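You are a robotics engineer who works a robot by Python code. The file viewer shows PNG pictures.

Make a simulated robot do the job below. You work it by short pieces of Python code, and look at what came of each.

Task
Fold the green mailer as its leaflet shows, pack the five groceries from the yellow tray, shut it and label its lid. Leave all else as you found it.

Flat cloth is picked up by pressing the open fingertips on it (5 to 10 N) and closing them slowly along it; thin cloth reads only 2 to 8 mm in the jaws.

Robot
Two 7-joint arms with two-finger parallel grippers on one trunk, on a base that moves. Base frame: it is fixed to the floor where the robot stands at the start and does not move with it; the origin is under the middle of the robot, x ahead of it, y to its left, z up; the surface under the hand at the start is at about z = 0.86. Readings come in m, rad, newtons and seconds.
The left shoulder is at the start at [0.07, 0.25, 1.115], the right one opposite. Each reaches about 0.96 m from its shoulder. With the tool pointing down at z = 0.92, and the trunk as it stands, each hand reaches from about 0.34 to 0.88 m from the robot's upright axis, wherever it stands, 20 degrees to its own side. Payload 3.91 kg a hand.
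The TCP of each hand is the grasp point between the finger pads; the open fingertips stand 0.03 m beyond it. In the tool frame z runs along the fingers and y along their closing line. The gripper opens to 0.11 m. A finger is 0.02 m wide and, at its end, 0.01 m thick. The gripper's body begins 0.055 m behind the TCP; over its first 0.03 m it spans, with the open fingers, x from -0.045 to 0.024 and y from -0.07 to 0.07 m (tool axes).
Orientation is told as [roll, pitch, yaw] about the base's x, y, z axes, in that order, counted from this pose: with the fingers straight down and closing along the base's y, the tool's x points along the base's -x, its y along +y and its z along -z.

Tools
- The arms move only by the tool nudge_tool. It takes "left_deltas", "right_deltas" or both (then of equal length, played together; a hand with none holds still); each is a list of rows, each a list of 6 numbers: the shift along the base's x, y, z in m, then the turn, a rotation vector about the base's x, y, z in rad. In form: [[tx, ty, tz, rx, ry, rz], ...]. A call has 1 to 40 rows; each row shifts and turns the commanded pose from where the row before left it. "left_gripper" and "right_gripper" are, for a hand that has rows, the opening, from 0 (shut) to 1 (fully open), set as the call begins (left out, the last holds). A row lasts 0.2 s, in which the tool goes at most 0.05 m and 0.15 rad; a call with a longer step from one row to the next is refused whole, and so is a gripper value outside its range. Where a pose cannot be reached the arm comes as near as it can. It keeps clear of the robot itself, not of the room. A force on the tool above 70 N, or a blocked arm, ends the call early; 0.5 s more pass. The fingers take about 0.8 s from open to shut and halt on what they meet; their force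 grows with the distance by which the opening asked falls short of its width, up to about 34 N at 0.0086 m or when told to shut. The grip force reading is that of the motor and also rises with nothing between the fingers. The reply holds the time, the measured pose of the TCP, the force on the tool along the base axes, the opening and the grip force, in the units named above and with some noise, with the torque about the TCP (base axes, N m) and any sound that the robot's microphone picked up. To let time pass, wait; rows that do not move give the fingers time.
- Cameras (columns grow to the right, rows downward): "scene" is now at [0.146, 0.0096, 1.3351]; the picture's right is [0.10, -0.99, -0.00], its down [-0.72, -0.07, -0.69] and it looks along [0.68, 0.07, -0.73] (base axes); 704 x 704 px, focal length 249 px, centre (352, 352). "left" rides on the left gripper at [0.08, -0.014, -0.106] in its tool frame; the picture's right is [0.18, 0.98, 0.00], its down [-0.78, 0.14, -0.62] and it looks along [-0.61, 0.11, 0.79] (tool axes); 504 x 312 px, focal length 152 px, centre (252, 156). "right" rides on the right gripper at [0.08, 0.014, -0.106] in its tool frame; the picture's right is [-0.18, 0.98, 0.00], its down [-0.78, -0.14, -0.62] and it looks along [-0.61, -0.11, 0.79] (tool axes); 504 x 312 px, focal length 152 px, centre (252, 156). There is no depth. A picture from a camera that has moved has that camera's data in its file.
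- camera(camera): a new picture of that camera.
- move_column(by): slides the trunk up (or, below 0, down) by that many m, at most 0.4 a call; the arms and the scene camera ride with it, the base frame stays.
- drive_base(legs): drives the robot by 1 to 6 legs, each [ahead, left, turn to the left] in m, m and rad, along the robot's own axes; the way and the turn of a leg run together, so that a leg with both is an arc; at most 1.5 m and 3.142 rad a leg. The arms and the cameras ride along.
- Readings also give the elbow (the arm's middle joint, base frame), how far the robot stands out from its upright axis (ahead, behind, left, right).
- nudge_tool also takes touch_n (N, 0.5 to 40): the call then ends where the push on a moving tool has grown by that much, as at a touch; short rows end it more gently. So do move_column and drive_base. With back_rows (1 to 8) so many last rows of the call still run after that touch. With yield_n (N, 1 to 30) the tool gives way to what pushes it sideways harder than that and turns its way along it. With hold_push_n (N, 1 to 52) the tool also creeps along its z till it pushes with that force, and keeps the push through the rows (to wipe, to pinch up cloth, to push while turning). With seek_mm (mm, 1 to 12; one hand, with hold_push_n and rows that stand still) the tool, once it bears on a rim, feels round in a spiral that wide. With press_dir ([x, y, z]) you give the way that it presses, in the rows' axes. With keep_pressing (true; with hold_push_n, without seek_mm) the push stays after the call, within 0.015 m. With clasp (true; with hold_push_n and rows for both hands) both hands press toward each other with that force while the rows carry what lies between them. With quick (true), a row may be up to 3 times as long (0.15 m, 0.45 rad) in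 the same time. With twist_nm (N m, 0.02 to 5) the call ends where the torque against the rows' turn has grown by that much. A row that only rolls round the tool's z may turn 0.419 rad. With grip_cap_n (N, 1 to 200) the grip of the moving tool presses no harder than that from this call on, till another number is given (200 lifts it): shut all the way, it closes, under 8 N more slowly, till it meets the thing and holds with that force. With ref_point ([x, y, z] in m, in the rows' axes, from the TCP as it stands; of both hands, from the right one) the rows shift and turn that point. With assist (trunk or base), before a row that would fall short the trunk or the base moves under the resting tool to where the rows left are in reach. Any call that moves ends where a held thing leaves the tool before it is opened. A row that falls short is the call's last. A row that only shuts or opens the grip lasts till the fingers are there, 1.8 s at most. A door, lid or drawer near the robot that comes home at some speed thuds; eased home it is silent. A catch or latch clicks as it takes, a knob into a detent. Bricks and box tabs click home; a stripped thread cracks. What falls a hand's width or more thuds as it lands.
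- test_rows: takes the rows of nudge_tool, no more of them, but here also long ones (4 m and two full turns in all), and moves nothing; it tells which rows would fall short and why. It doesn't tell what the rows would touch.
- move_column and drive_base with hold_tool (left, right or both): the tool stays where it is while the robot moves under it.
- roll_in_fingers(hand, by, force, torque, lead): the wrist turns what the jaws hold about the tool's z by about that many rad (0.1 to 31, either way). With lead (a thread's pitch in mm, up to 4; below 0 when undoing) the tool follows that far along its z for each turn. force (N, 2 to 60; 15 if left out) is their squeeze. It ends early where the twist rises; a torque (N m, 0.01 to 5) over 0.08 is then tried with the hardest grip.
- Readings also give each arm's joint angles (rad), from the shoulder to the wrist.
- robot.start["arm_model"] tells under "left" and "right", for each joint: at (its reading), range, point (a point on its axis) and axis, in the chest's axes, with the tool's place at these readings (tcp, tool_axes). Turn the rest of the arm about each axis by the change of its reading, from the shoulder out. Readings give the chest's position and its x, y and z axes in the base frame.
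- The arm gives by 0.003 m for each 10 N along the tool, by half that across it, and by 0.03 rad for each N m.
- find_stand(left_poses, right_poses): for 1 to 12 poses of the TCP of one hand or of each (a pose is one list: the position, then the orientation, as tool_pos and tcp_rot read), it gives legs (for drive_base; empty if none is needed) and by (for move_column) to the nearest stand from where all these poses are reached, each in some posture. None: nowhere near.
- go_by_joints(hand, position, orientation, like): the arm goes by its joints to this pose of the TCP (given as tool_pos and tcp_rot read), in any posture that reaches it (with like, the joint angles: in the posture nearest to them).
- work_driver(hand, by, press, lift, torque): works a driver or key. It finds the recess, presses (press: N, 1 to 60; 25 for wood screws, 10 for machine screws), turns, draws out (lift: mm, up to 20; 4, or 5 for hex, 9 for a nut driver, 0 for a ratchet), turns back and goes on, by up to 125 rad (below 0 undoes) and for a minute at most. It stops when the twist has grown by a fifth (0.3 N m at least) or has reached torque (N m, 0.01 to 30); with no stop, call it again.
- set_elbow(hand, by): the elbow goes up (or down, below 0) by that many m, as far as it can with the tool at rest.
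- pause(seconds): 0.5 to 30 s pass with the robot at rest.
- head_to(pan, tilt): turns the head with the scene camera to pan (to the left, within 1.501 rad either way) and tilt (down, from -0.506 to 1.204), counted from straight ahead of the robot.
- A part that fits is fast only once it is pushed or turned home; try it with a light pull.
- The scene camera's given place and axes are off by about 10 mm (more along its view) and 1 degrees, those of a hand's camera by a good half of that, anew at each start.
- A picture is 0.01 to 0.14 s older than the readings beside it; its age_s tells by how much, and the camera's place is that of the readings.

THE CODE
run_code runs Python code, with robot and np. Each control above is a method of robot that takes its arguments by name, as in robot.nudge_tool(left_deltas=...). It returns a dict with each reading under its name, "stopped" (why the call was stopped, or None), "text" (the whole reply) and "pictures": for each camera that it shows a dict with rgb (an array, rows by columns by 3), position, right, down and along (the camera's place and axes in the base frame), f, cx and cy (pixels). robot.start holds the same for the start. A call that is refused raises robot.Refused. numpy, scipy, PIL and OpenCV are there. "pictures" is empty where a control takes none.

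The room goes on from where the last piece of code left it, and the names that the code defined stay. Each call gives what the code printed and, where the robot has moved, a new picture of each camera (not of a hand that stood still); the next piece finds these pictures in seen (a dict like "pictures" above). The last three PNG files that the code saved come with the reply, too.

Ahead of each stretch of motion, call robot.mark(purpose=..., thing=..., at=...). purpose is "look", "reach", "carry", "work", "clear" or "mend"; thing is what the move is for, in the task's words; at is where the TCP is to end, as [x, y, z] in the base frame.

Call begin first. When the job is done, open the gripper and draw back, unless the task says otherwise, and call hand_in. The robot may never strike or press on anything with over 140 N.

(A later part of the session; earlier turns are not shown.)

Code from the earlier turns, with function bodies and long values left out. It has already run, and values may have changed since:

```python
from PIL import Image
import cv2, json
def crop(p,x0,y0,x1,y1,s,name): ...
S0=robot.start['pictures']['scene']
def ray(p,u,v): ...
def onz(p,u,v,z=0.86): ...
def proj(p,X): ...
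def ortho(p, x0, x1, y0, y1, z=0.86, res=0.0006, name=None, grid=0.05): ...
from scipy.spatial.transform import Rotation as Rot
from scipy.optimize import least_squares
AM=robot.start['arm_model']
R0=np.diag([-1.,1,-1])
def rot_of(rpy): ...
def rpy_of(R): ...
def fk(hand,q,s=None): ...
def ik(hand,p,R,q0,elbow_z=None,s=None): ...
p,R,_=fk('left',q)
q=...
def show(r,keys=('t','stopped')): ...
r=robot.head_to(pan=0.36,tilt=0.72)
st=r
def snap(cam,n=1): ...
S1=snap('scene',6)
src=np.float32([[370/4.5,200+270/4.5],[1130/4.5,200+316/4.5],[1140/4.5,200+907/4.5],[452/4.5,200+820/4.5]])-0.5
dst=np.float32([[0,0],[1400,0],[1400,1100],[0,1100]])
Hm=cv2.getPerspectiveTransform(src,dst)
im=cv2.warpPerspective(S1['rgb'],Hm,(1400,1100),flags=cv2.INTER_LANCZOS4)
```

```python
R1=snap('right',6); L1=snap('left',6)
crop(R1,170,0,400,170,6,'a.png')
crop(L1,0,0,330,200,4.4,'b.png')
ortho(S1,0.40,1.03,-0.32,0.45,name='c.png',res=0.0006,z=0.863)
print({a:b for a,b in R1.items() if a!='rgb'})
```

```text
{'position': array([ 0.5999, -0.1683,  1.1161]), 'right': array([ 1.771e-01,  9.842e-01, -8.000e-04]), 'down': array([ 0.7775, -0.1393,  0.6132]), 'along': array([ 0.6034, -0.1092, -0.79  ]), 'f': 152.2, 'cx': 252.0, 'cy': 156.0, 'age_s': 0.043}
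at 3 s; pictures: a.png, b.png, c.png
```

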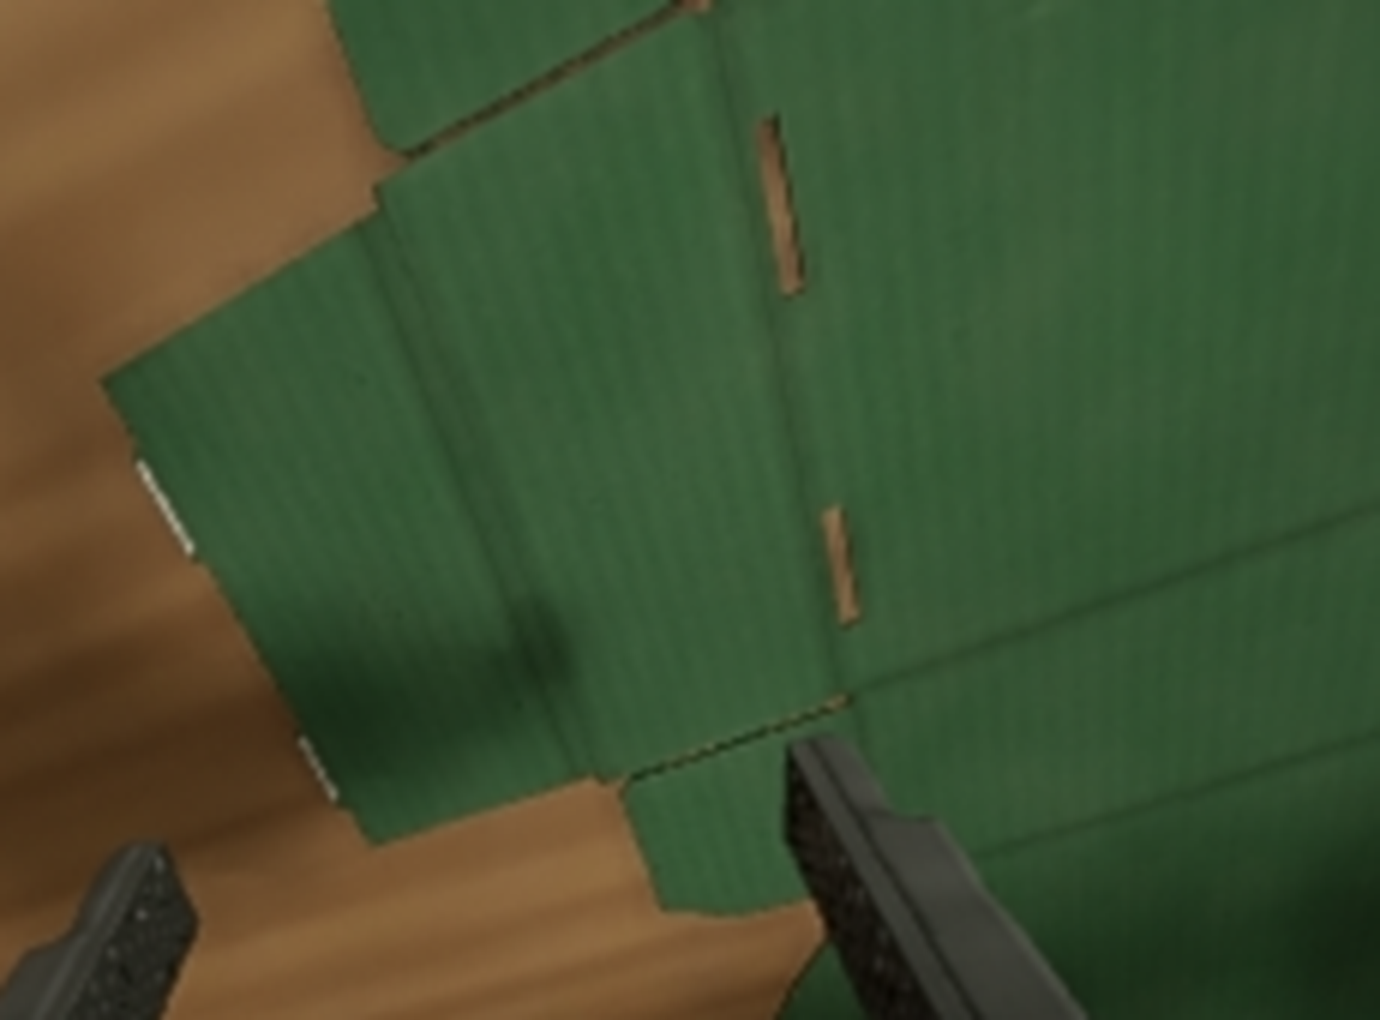

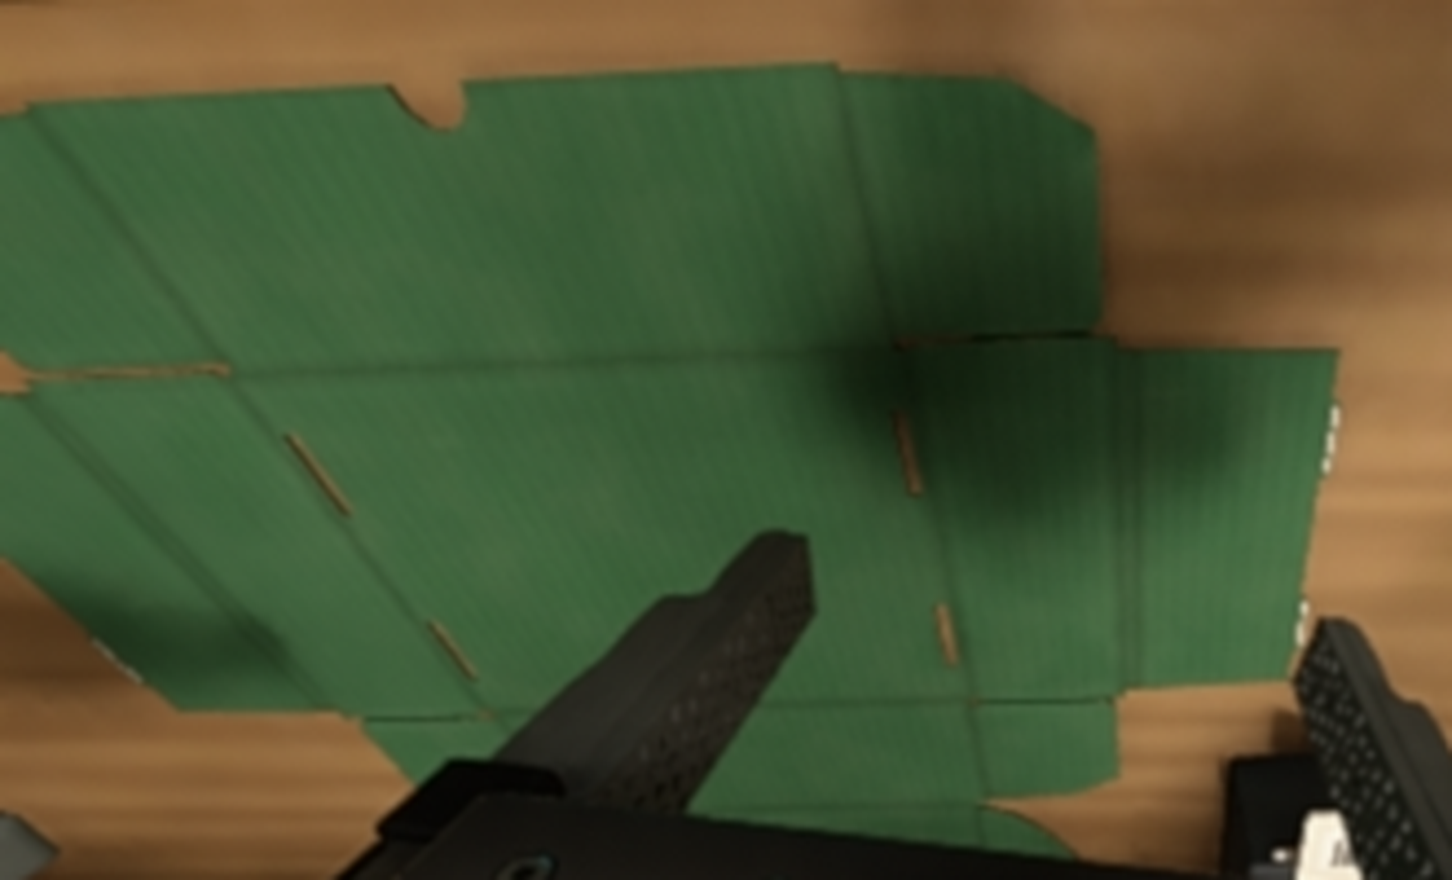

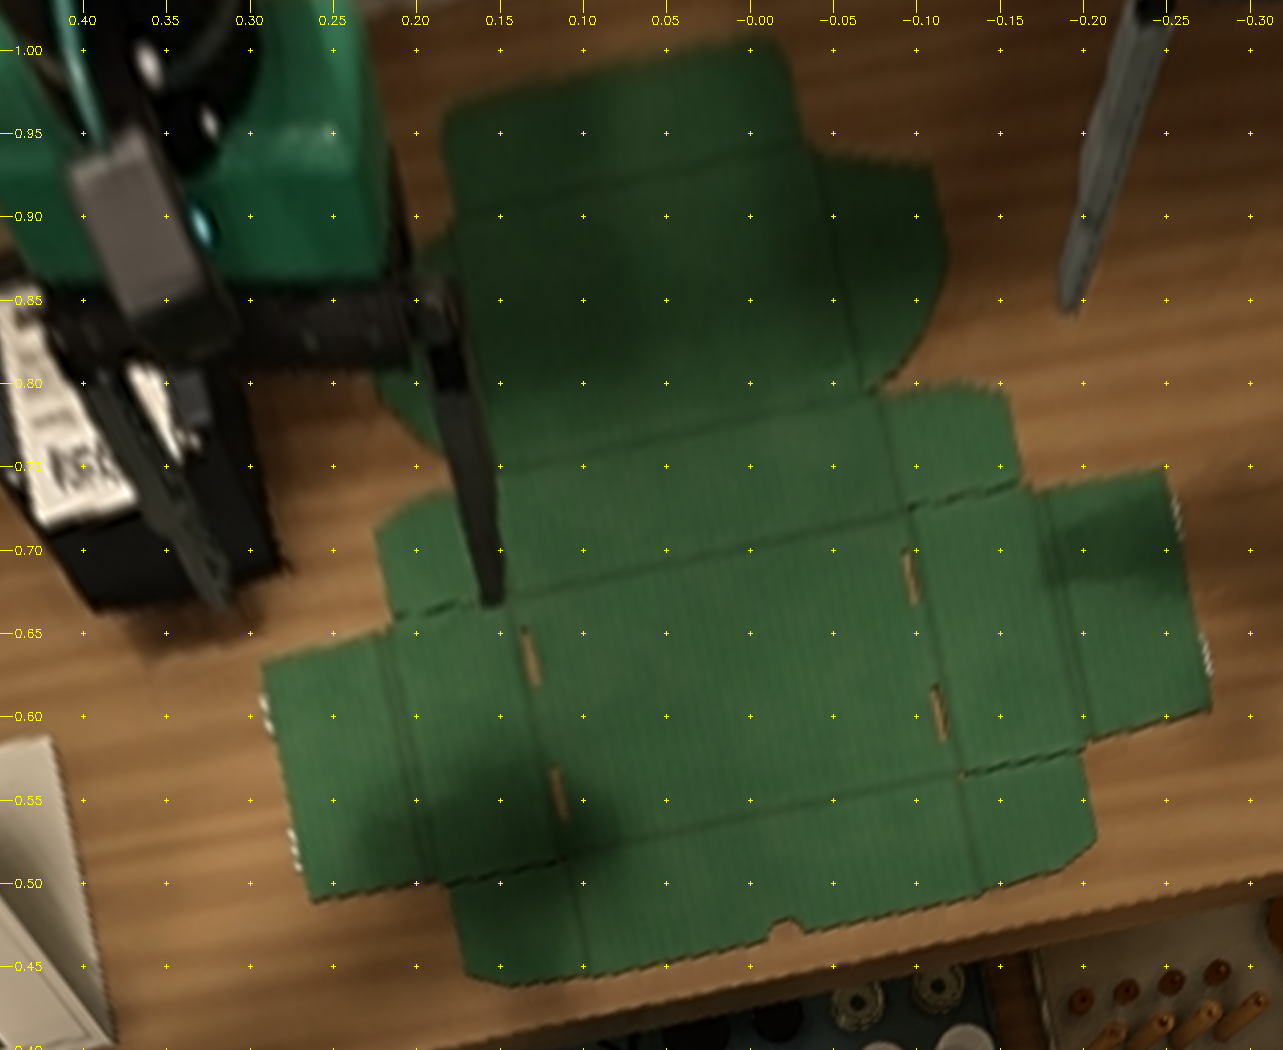

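```python
def pk(off,s,d): return {k:(off[0]+v[0]/s,off[1]+v[1]/s) for k,v in d.items()}
oR=pk((170,0),6,dict(sRF=(781,205),sRB=(841,566),iRF=(100,381),iRB=(375,845),tRF=(166,507),tRB=(320,768),bRB=(850,700),bRF=(708,5),eRB=(662,910)))
oL=pk((0,0),4.4,dict(sLF=(908,451),sLB=(947,634),sRF=(319,474),sRB=(452,650),iLF=(1338,350),iLB=(1290,679),tLF=(1331,439),tLB=(1302,624),tRB=(117,660),iRB=(180,709),fL=(836,64),fR=(28,103),nR=(388,86),nL=(464,81),eLF2=(1012,79),eLF=(1096,130),eLB=(1118,775),bRF=(230,371),bRB=(492,717),bLF=(897,345)))
oS=pk((290,280),5,dict(sLB=(457,417),sLF=(446,533),sRB=(896,463),sRF=(931,588),iLB=(188,354),iLF=(123,546),iRB=(1199,452),iRF=(1319,686),fL=(421,722),fR=(997,802),nL=(673,757),nR=(724,765),eLF=(263,670),eLF2=(311,705),bRF=(961,657),bRB=(896,412),bLF=(430,594),eLB=(342,300),eRB=(1004,358),tLB=(170,390),tLF=(131,499),tRB=(1226,494),tRF=(1296,629)))
CAL={'scene':np.zeros(6),'left':np.zeros(6),'right':np.zeros(6)}
def corr(p,c):
    A=np.array([p['right'],p['down'],p['along']],float).T
    U,_,Vt=np.linalg.svd(A); A=U@Vt
    q=dict(p); q['position']=np.array(p['position'])+A@c[:3]; B=A@Rot.from_rotvec(c[3:6]).as_matrix()
    q['right'],q['down'],q['along']=B.T
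    return q
obs=[('scene',S1,oS),('left',L1,oL),('right',R1,oR)]
names=sorted(oS)
x0=np.concatenate([np.zeros(18),[0.862]]+[onz(S1,*oS[n]) for n in names])
sig={'scene':[.006,.006,.01,.01,.01,.01],'left':[.0035,.0035,.005,.006,.006,.006],'right':[.0035,.0035,.005,.006,.006,.006]}
def f(x):
    r=[]; P={n:x[19+3*i:22+3*i] for i,n in enumerate(names)}
    for j,(c,p,o) in enumerate(obs):
        q=corr(p,x[6*j:6*j+6]); r+=list(x[6*j:6*j+6]/sig[c])
        for n,uv in o.items(): r+=list((proj(q,P[n])-uv)/0.4)
    for n in names:
        if n[0] in 'sb': r.append((P[n][2]-x[18])/0.0003)
    return np.array(r)
o=least_squares(f,x0); x=o.x
print(o.cost,x[:18].reshape(3,6).round(4),x[18])
PT={n:x[19+3*i:22+3*i] for i,n in enumerate(names)}
c0=np.mean([PT[n] for n in('sRF','sRB','sLF','sLB')],0)
d=PT['iLF']+PT['iLB']-PT['iRF']-PT['iRB']; yaw=np.arctan2(-d[0],d[1]); print(c0,np.degrees(yaw))
Rb=Rot.from_euler('z',yaw).as_matrix()
for n in names: print(n,((Rb.T@(PT[n]-c0))*1000).round(1))
```

```text
18.143626593636963 [[ 0.0016 -0.0063  0.002  -0.0091 -0.0125 -0.0021]
 [ 0.0012 -0.0021  0.0079  0.0084 -0.0008  0.0003]
 [-0.0017  0.0003 -0.007   0.0003 -0.0022 -0.0004]] 0.8620671999292379
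[0.618508   0.01581519 0.86212082] 12.369972942762047
bLF [-7.940e+01  1.208e+02 -1.000e-01]
bRB [ 8.190e+01 -1.215e+02  1.000e-01]
bRF [ -78.3 -122.5   -0.4]
eLB [133.8 192.8   1. ]
eLF [-134.8  193.     0.9]
eLF2 [-147.3  169.    -2.8]
eRB [ 137.6 -194.2   -1.5]
fL [-151.7  120.     1.8]
fR [-151.8 -120.5   -0.8]
iLB [ 7.27e+01  2.77e+02 -1.00e-01]
iLF [-72.  276.   -1.5]
iRB [  72.6 -275.4    0.5]
iRF [ -71.9 -276.9   -1.1]
nL [-151.9   11.7    0.8]
nR [-151.7  -10.3    1.1]
sLB [ 41.7 116.3  -0. ]
sLF [-42.1 116.4  -0. ]
sRB [  41.9 -116.5   -0. ]
sRF [-4.150e+01 -1.162e+02  1.000e-01]
tLB [ 42.5 279.4  -1.6]
tLF [-40.6 279.4  -2.2]
tRB [  41.5 -277.9    0.8]
tRF [ -41.7 -278.2    0.5]
at 3 s; pictures: none, as the robot has not moved
```

```python
for j,c in enumerate(['scene','left','right']): CAL[c]=x[6*j:6*j+6].copy()
BOX={'c':c0.copy(),'yaw':yaw}
def Rz(a): return Rot.from_euler('z',a).as_matrix()
def B2W(v,B=None):
    B=B or BOX; return B['c']+Rz(B['yaw'])@np.array(v,float)
def W2B(v,B=None):
    B=B or BOX; return Rz(B['yaw']).T@(np.array(v,float)-B['c'])
def orthoB(p,x0,x1,y0,y1,z=0,res=0.0005,name=None,grid=0.02,B=None,gain=1.0):
    B=B or BOX
    H=int((x1-x0)/res);W=int((y1-y0)/res)
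    xs=x1-(np.arange(H)+.5)*res; ys=y1-(np.arange(W)+.5)*res
    X,Y=np.meshgrid(xs,ys,indexing='ij')
    D=np.stack([X,Y,np.full_like(X,z)],-1)@Rz(B['yaw']).T+B['c']-np.array(p['position'])
    zz=D@np.array(p['along']); 
    u=p['cx']+p['f']*(D@np.array(p['right']))/zz; v=p['cy']+p['f']*(D@np.array(p['down']))/zz
    u[zz<=0]=-10
    im=cv2.remap(np.asarray(p['rgb']).astype(np.uint8),(u-0.5).astype(np.float32),(v-0.5).astype(np.float32),cv2.INTER_CUBIC)
    im=np.ascontiguousarray(np.clip(im*gain,0,255).astype(np.uint8))
    if grid:
        for gx in np.arange(np.ceil(x0/grid)*grid,x1,grid):
            r=int((x1-gx)/res); cv2.putText(im,f'{gx*1000:.0f}',(2,r+4),cv2.FONT_HERSHEY_SIMPLEX,0.38,(255,255,0),1)
            for gy in np.arange(np.ceil(y0/grid)*grid,y1,grid):
                c=int((y1-gy)/res); cv2.circle(im,(c,r),1,(255,255,0),-1)
        for gy in np.arange(np.ceil(y0/grid)*grid,y1,grid):
            c=int((y1-gy)/res); cv2.putText(im,f'{gy*1000:.0f}',(c-13,12),cv2.FONT_HERSHEY_SIMPLEX,0.36,(255,255,0),1)
    if name: Image.fromarray(im).save(name)
    return im
orthoB(corr(S1,CAL['scene']),-0.22,0.46,-0.32,0.42,name='a.png',gain=1.5)
orthoB(corr(R1,CAL['right']),-0.1,0.46,-0.32,0.32,name='b.png',gain=1.5)
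```

```text
at 3 s; pictures: a.png, b.png
```

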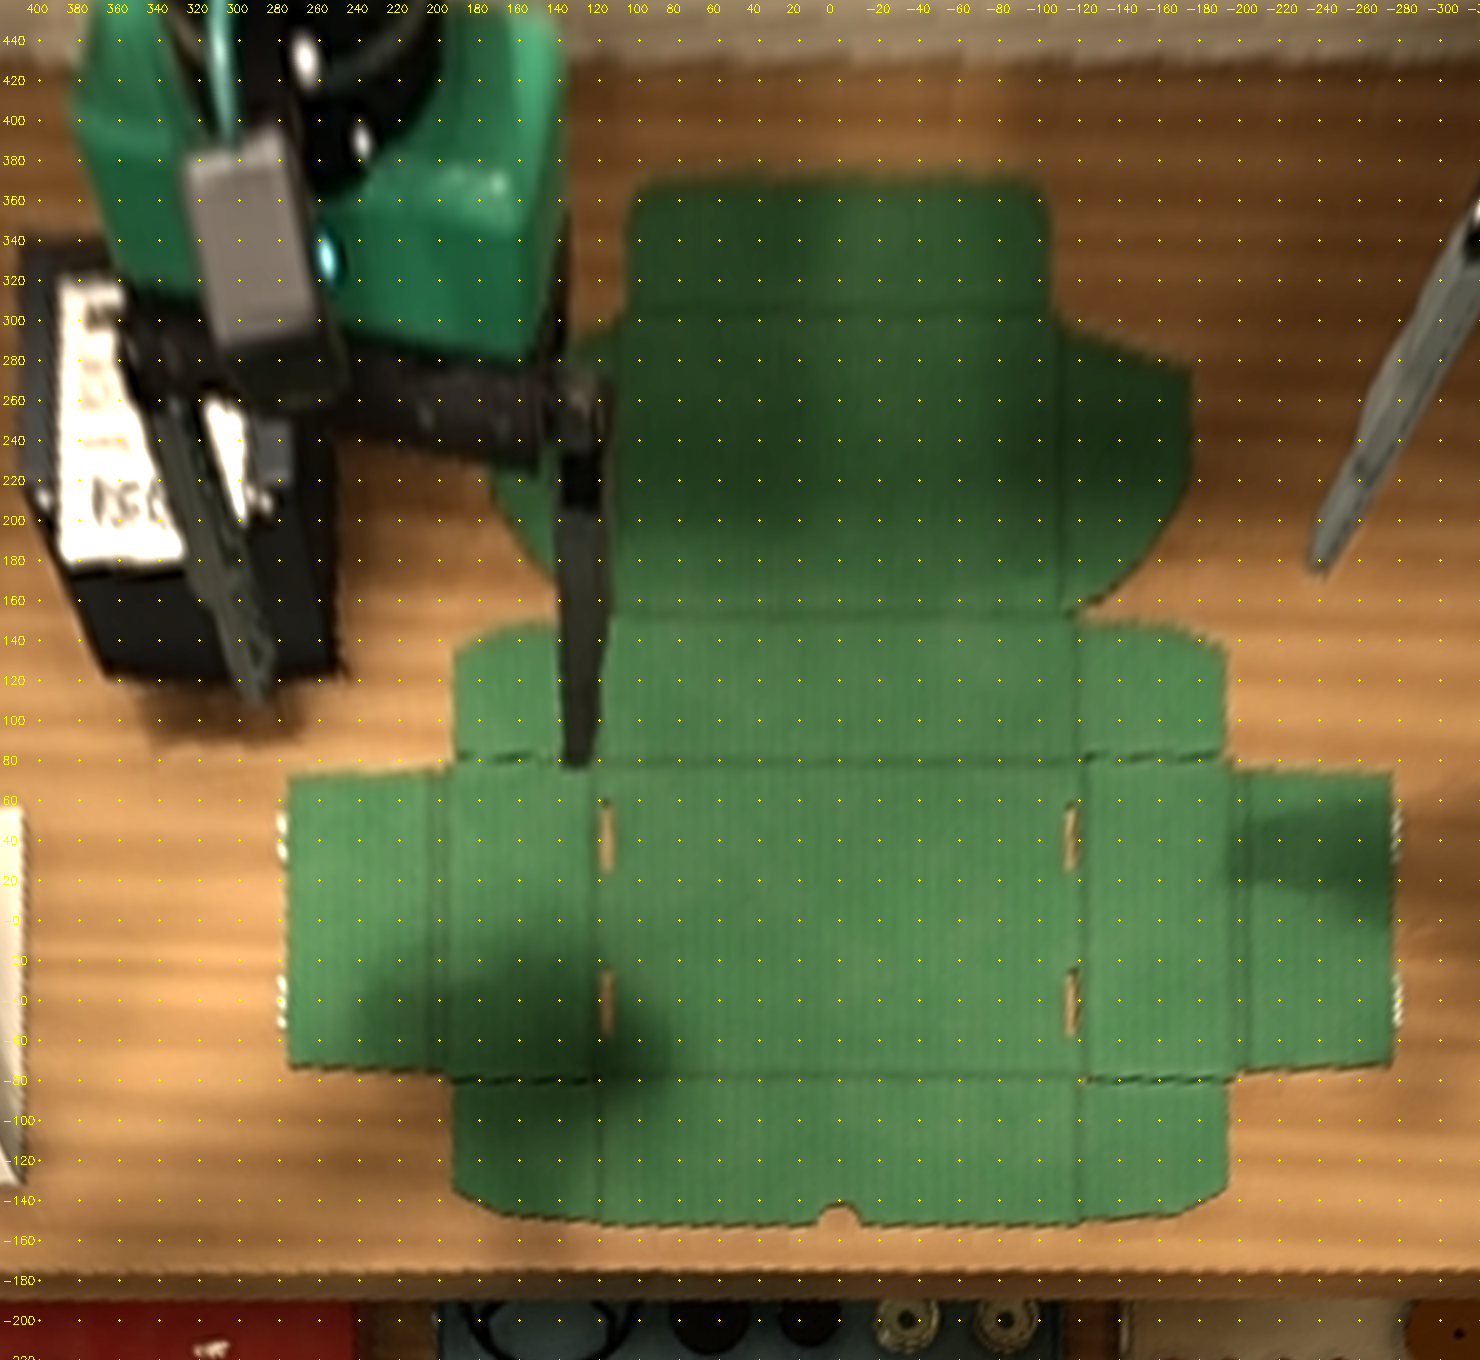

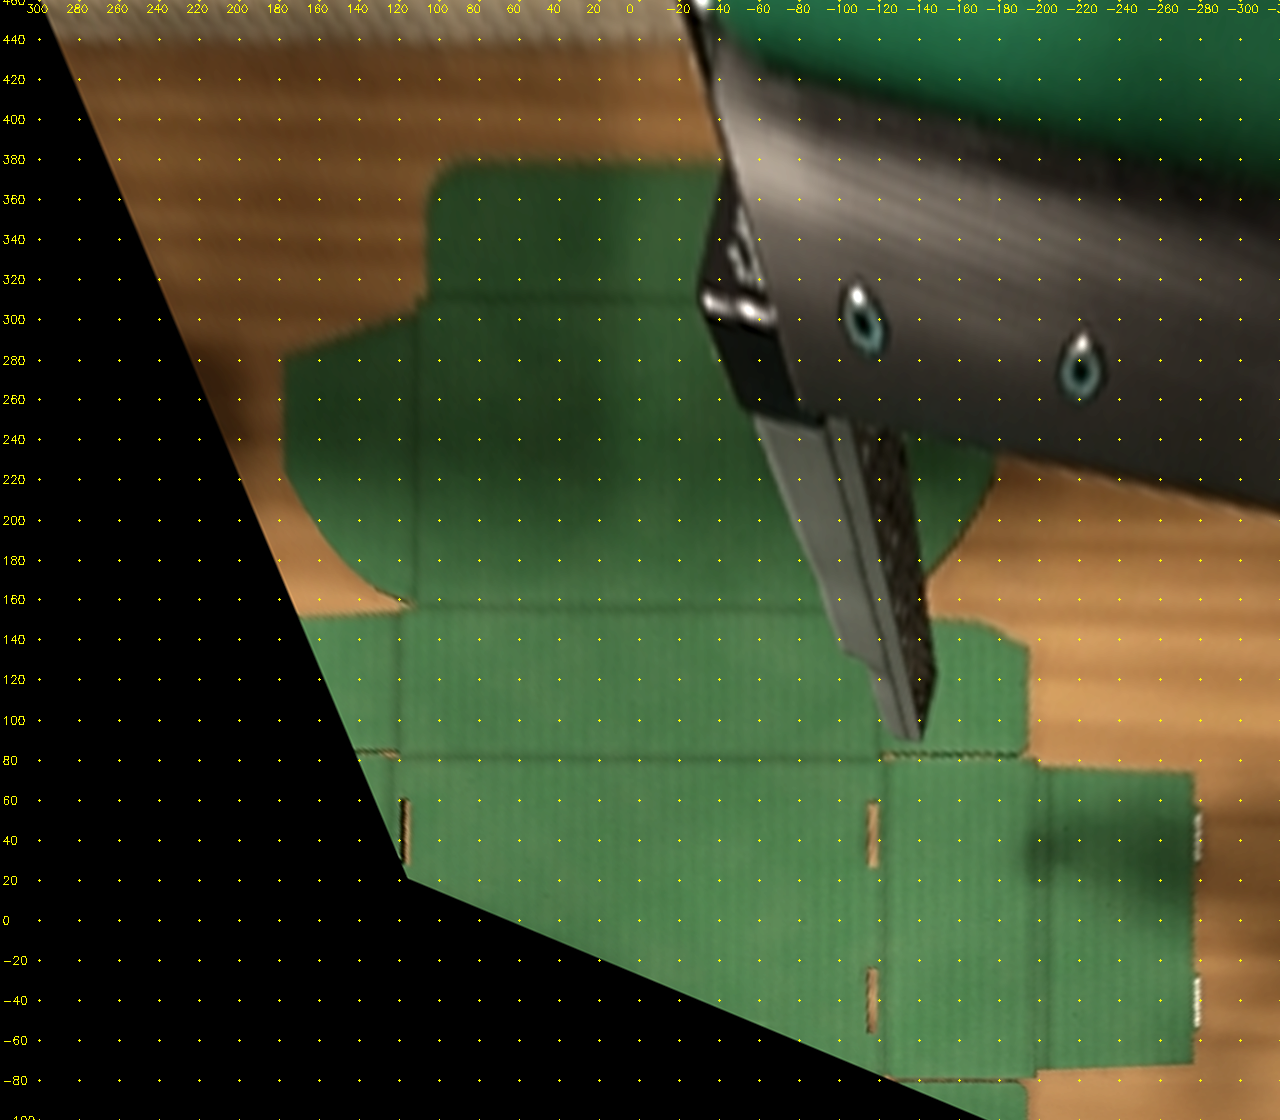

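```python
np.set_printoptions(precision=4,suppress=True,linewidth=160)
from scipy.spatial.transform import Slerp
LOG=[]
def pose(h): return np.array(st[h+'_tool_pos']),rot_of(st[h+'_tcp_rot'])
def RB(yaw=0,tx=0,ty=0,B=None):
    # tool rotation: yaw about z (deg, box frame), then tilt about box X (tx) and box Y (ty), deg
    B=B or BOX
    return Rz(B['yaw'])@Rot.from_rotvec(np.radians([tx,ty,0])).as_matrix()@Rz(np.radians(yaw))@R0
def tcp_for(pt,R,off):
    # TCP such that tool-frame point off lies at world point pt
    return np.array(pt)-R@np.array(off,float)
def rows_from(p0,Ra,poses):
    rows=[]
    for p,R in poses:
        rows.append([*(np.array(p)-p0),*Rot.from_matrix(R@Ra.T).as_rotvec()]); p0=np.array(p);Ra=R
    return [[float(a) for a in r] for r in rows]
def path(start,wps,v=0.035,w=0.13,n=None,smooth=0.015,ease=True):
    # flowing path through waypoints [(p,R)], corners rounded
    P=[np.array(start[0],float)]+[np.array(a,float) for a,_ in wps]; Rs=[start[1]]+[b for _,b in wps]
    seg=[max(np.linalg.norm(P[i+1]-P[i])/v,Rot.from_matrix(Rs[i+1]@Rs[i].T).magnitude()/w,1e-4) for i in range(len(wps))]
    T=np.concatenate([[0],np.cumsum(seg)]); tot=T[-1]
    sl=Slerp(T,Rot.from_matrix(np.array(Rs))); P=np.array(P)
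    if n is None: n=int(np.ceil(tot+(1 if ease and tot>1.5 else 0)))
    n=max(n,1)
    wts=np.ones(n)
    if ease and n>=3: wts[0]=wts[-1]=0.5
    ts=np.minimum(np.cumsum(wts)/wts.sum()*tot,tot)
    out=[]
    hw=smooth/v
    for t in ts:
        k=min(hw,t,tot-t); tt=np.linspace(t-k,t+k,7)
        out.append((np.array([np.interp(tt,T,P[:,i]).mean() for i in range(3)]),sl(t).as_matrix()))
    return out
def brief(r):
    s=f"t={r['t']} stopped={r['stopped']}"
    for h in('left','right'):
        s+=f"\n {h}: B={(W2B(r[h+'_tool_pos'])*1000).round(1)} rpy={np.degrees(r[h+'_tcp_rot']).round(1)} F_B={(Rz(BOX['yaw']).T@np.array(r[h+'_ft_force'])).round(1)} T_B={(Rz(BOX['yaw']).T@np.array(r[h+'_torque'])).round(2)} w={r[h+'_gripper_width']} g={r[h+'_finger_force']} elb={np.round(r[h+'_elbow'],2)}"
    known=('t:','left_','right_','trunk travel','robot x','stands out','chest ','head pan')
    ex=[l for l in r['text'].split('\n') if l.strip() and not l.startswith(known)]
    print(s); 
    if ex: print(' >>',' | '.join(ex))
def plan(L=None,R=None,start=None,**kw):
    start=start or {}
    d={h:w for h,w in(('left',L),('right',R)) if w is not None}
    s0={h:start.get(h) or pose(h) for h in d}
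    n=max(len(path(s0[h],w,**kw)) for h,w in d.items())
    kw=dict(kw);kw['n']=n
    return {h+'_deltas':rows_from(*s0[h],path(s0[h],w,**kw)) for h,w in d.items()}
def run(rows,quiet=False,**kw):
    global st
    r=robot.nudge_tool(**rows,**kw); st=r; LOG.append(r)
    if not quiet: brief(r)
    return r
def test(rows): 
    r=robot.test_rows(**rows); print({k:len(v) for k,v in rows.items()},r['text'])
TIP=np.array([0,0,0.03])
RL=RB(-90); RR=RB(0)
# with yaw -90 the tool's +y points to box +X; outer finger is on -y
pL=tcp_for(B2W([-0.160,0.08,0.025]),RL,[0,-0.055,0.03])
pR=tcp_for(B2W([0.045,-0.052,0.02]),RR,TIP)
rows=plan(L=[(pL+[0,0,0.04],RL),(pL,RL)],R=[(pR+[0,0,0.04],RR),(pR,RR)])
print(pL,pR,Rz(BOX['yaw']).T@RL); test(rows)
```

```text
[0.4988 0.0715 0.9171] [ 0.6736 -0.0253  0.9121] [[-0.  1.  0.]
 [ 1.  0.  0.]
 [ 0.  0. -1.]]
{'left_deltas': 13, 'right_deltas': 13} every row is in reach
at 3 s; pictures: scene
```

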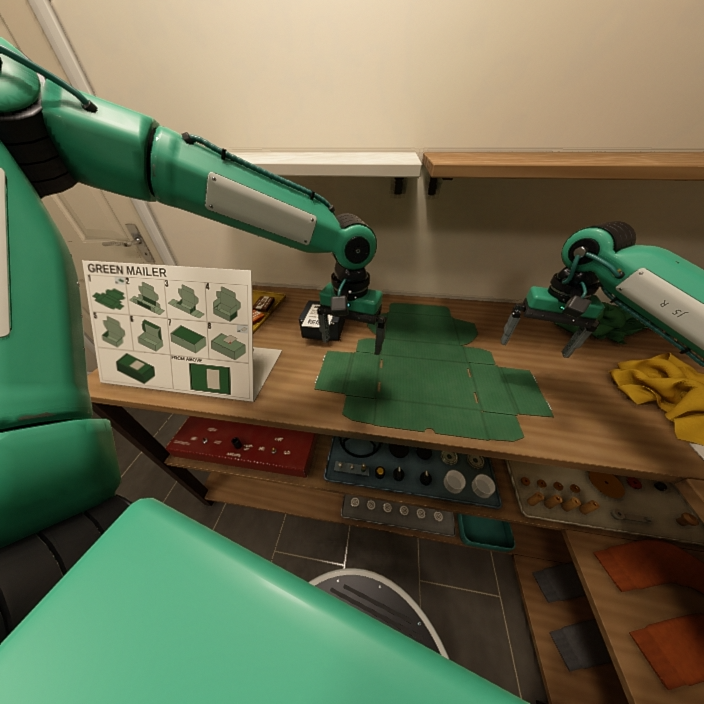

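```python
VIEWS=[('scene',S0),('scene',S1),('left',L1),('right',R1)]
robot.mark(purpose='reach',thing='green mailer: front wall (left), base to hold (right)',at=pL.tolist())
r=run(rows)
L2=snap('left',3);R2=snap('right',3);S2=snap('scene',3)
orthoB(corr(L2,CAL['left']),-0.22,0.2,-0.2,0.3,name='a.png',gain=1.5)
orthoB(corr(R2,CAL['right']),-0.22,0.2,-0.3,0.2,name='b.png',gain=1.5)
crop(S2,240,200,570,450,4,'c.png')
```

```text
t=7.0 stopped=None
 left: B=[-106.    80.2   55.9] rpy=[ -0.1  -0.1 -77.5] F_B=[-0.3  0.3 -0.1] T_B=[-0.01  0.04  0.  ] w=0.1101 g=0.1 elb=[0.41 0.4  1.26]
 right: B=[ 44.3 -51.8  51.5] rpy=[-0.2  0.  12.1] F_B=[-0.2  0.2  0. ] T_B=[0.01 0.01 0.02] w=0.11 g=0.0 elb=[ 0.46 -0.33  1.07]
 >> left joints allow a turn about the tool's z of: [2.967, -3.316] | right joints allow a turn about the tool's z of: [5.411, -0.524]
at 7 s; pictures: scene, right, left, a.png, b.png, c.png
```

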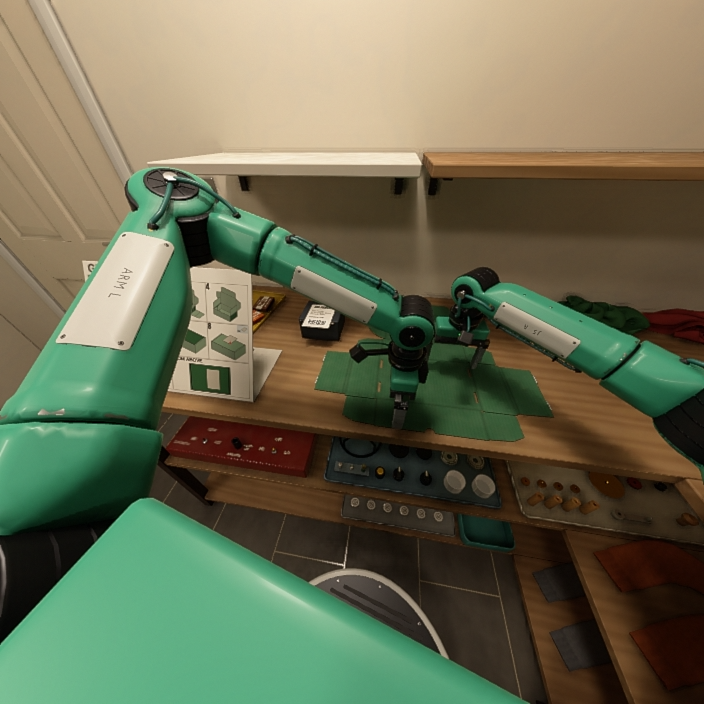

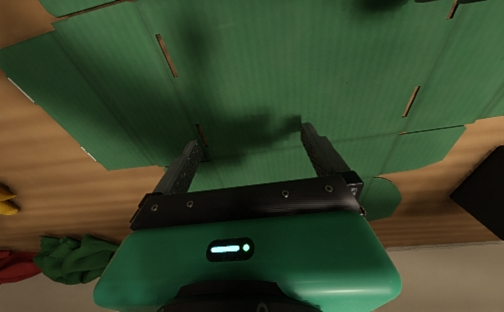

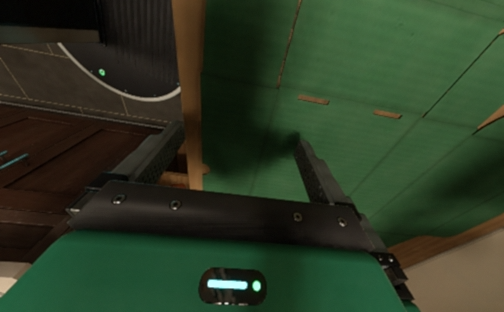

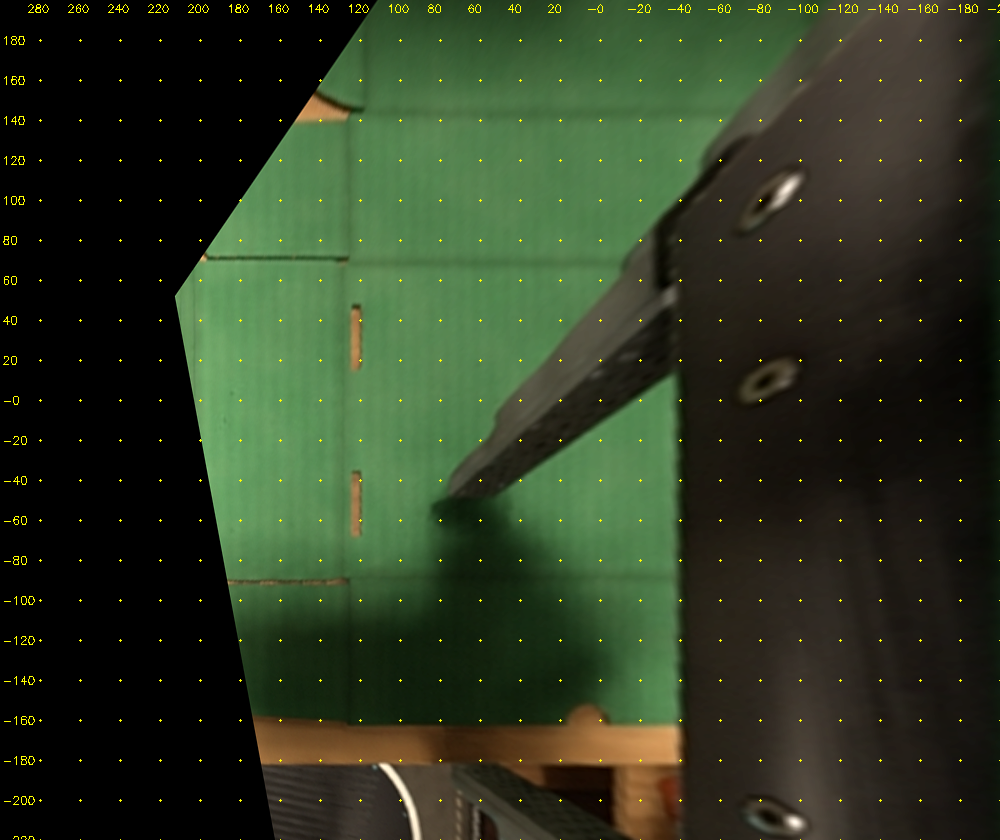

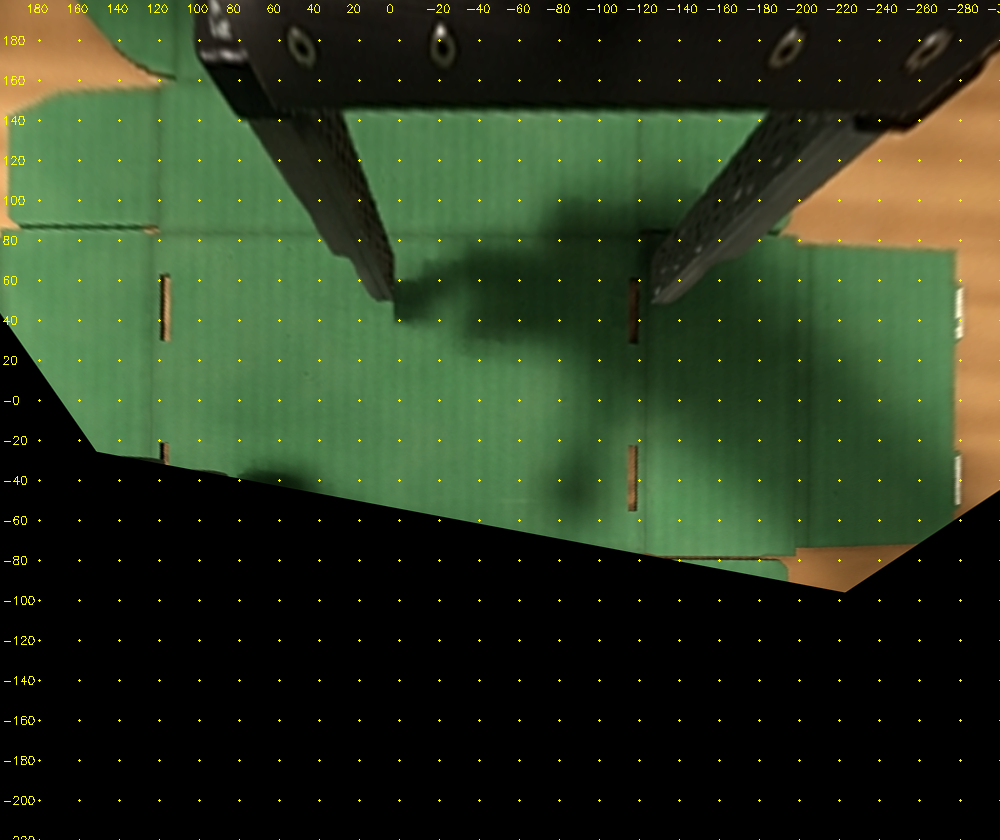

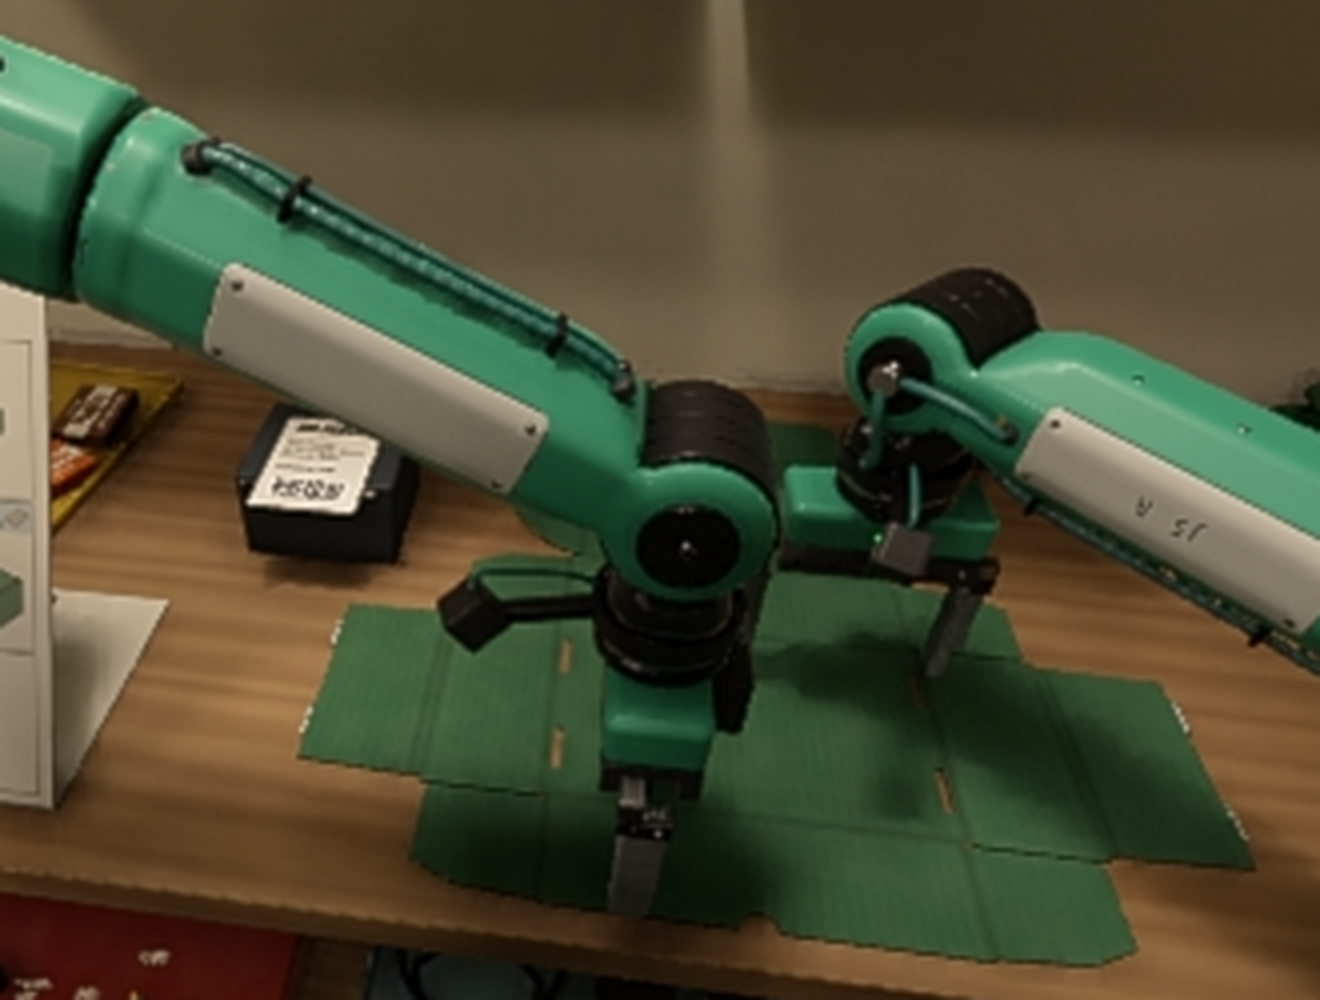

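```python
def cropg(p,x0,y0,x1,y1,s,name,gain=1.0,step=10,gamma=1.0):
    rgb=p['rgb'] if isinstance(p,dict) else p
    im=np.array(Image.fromarray(np.asarray(rgb).astype(np.uint8)).crop((x0,y0,x1,y1)).resize((int((x1-x0)*s),int((y1-y0)*s)),Image.LANCZOS))
    im=np.ascontiguousarray(np.clip(255*(im/255.*gain)**gamma,0,255).astype(np.uint8))
    if name: Image.fromarray(im).save(name)
    return im
cropg(L1,90,100,370,250,5,'a.png',gamma=0.6)
cropg(R1,120,100,400,250,5,'b.png',gamma=0.6)
cropg(S2,290,290,360,350,14,'c.png',gamma=0.7)
```

```text
at 7 s; pictures: a.png, b.png, c.png
```

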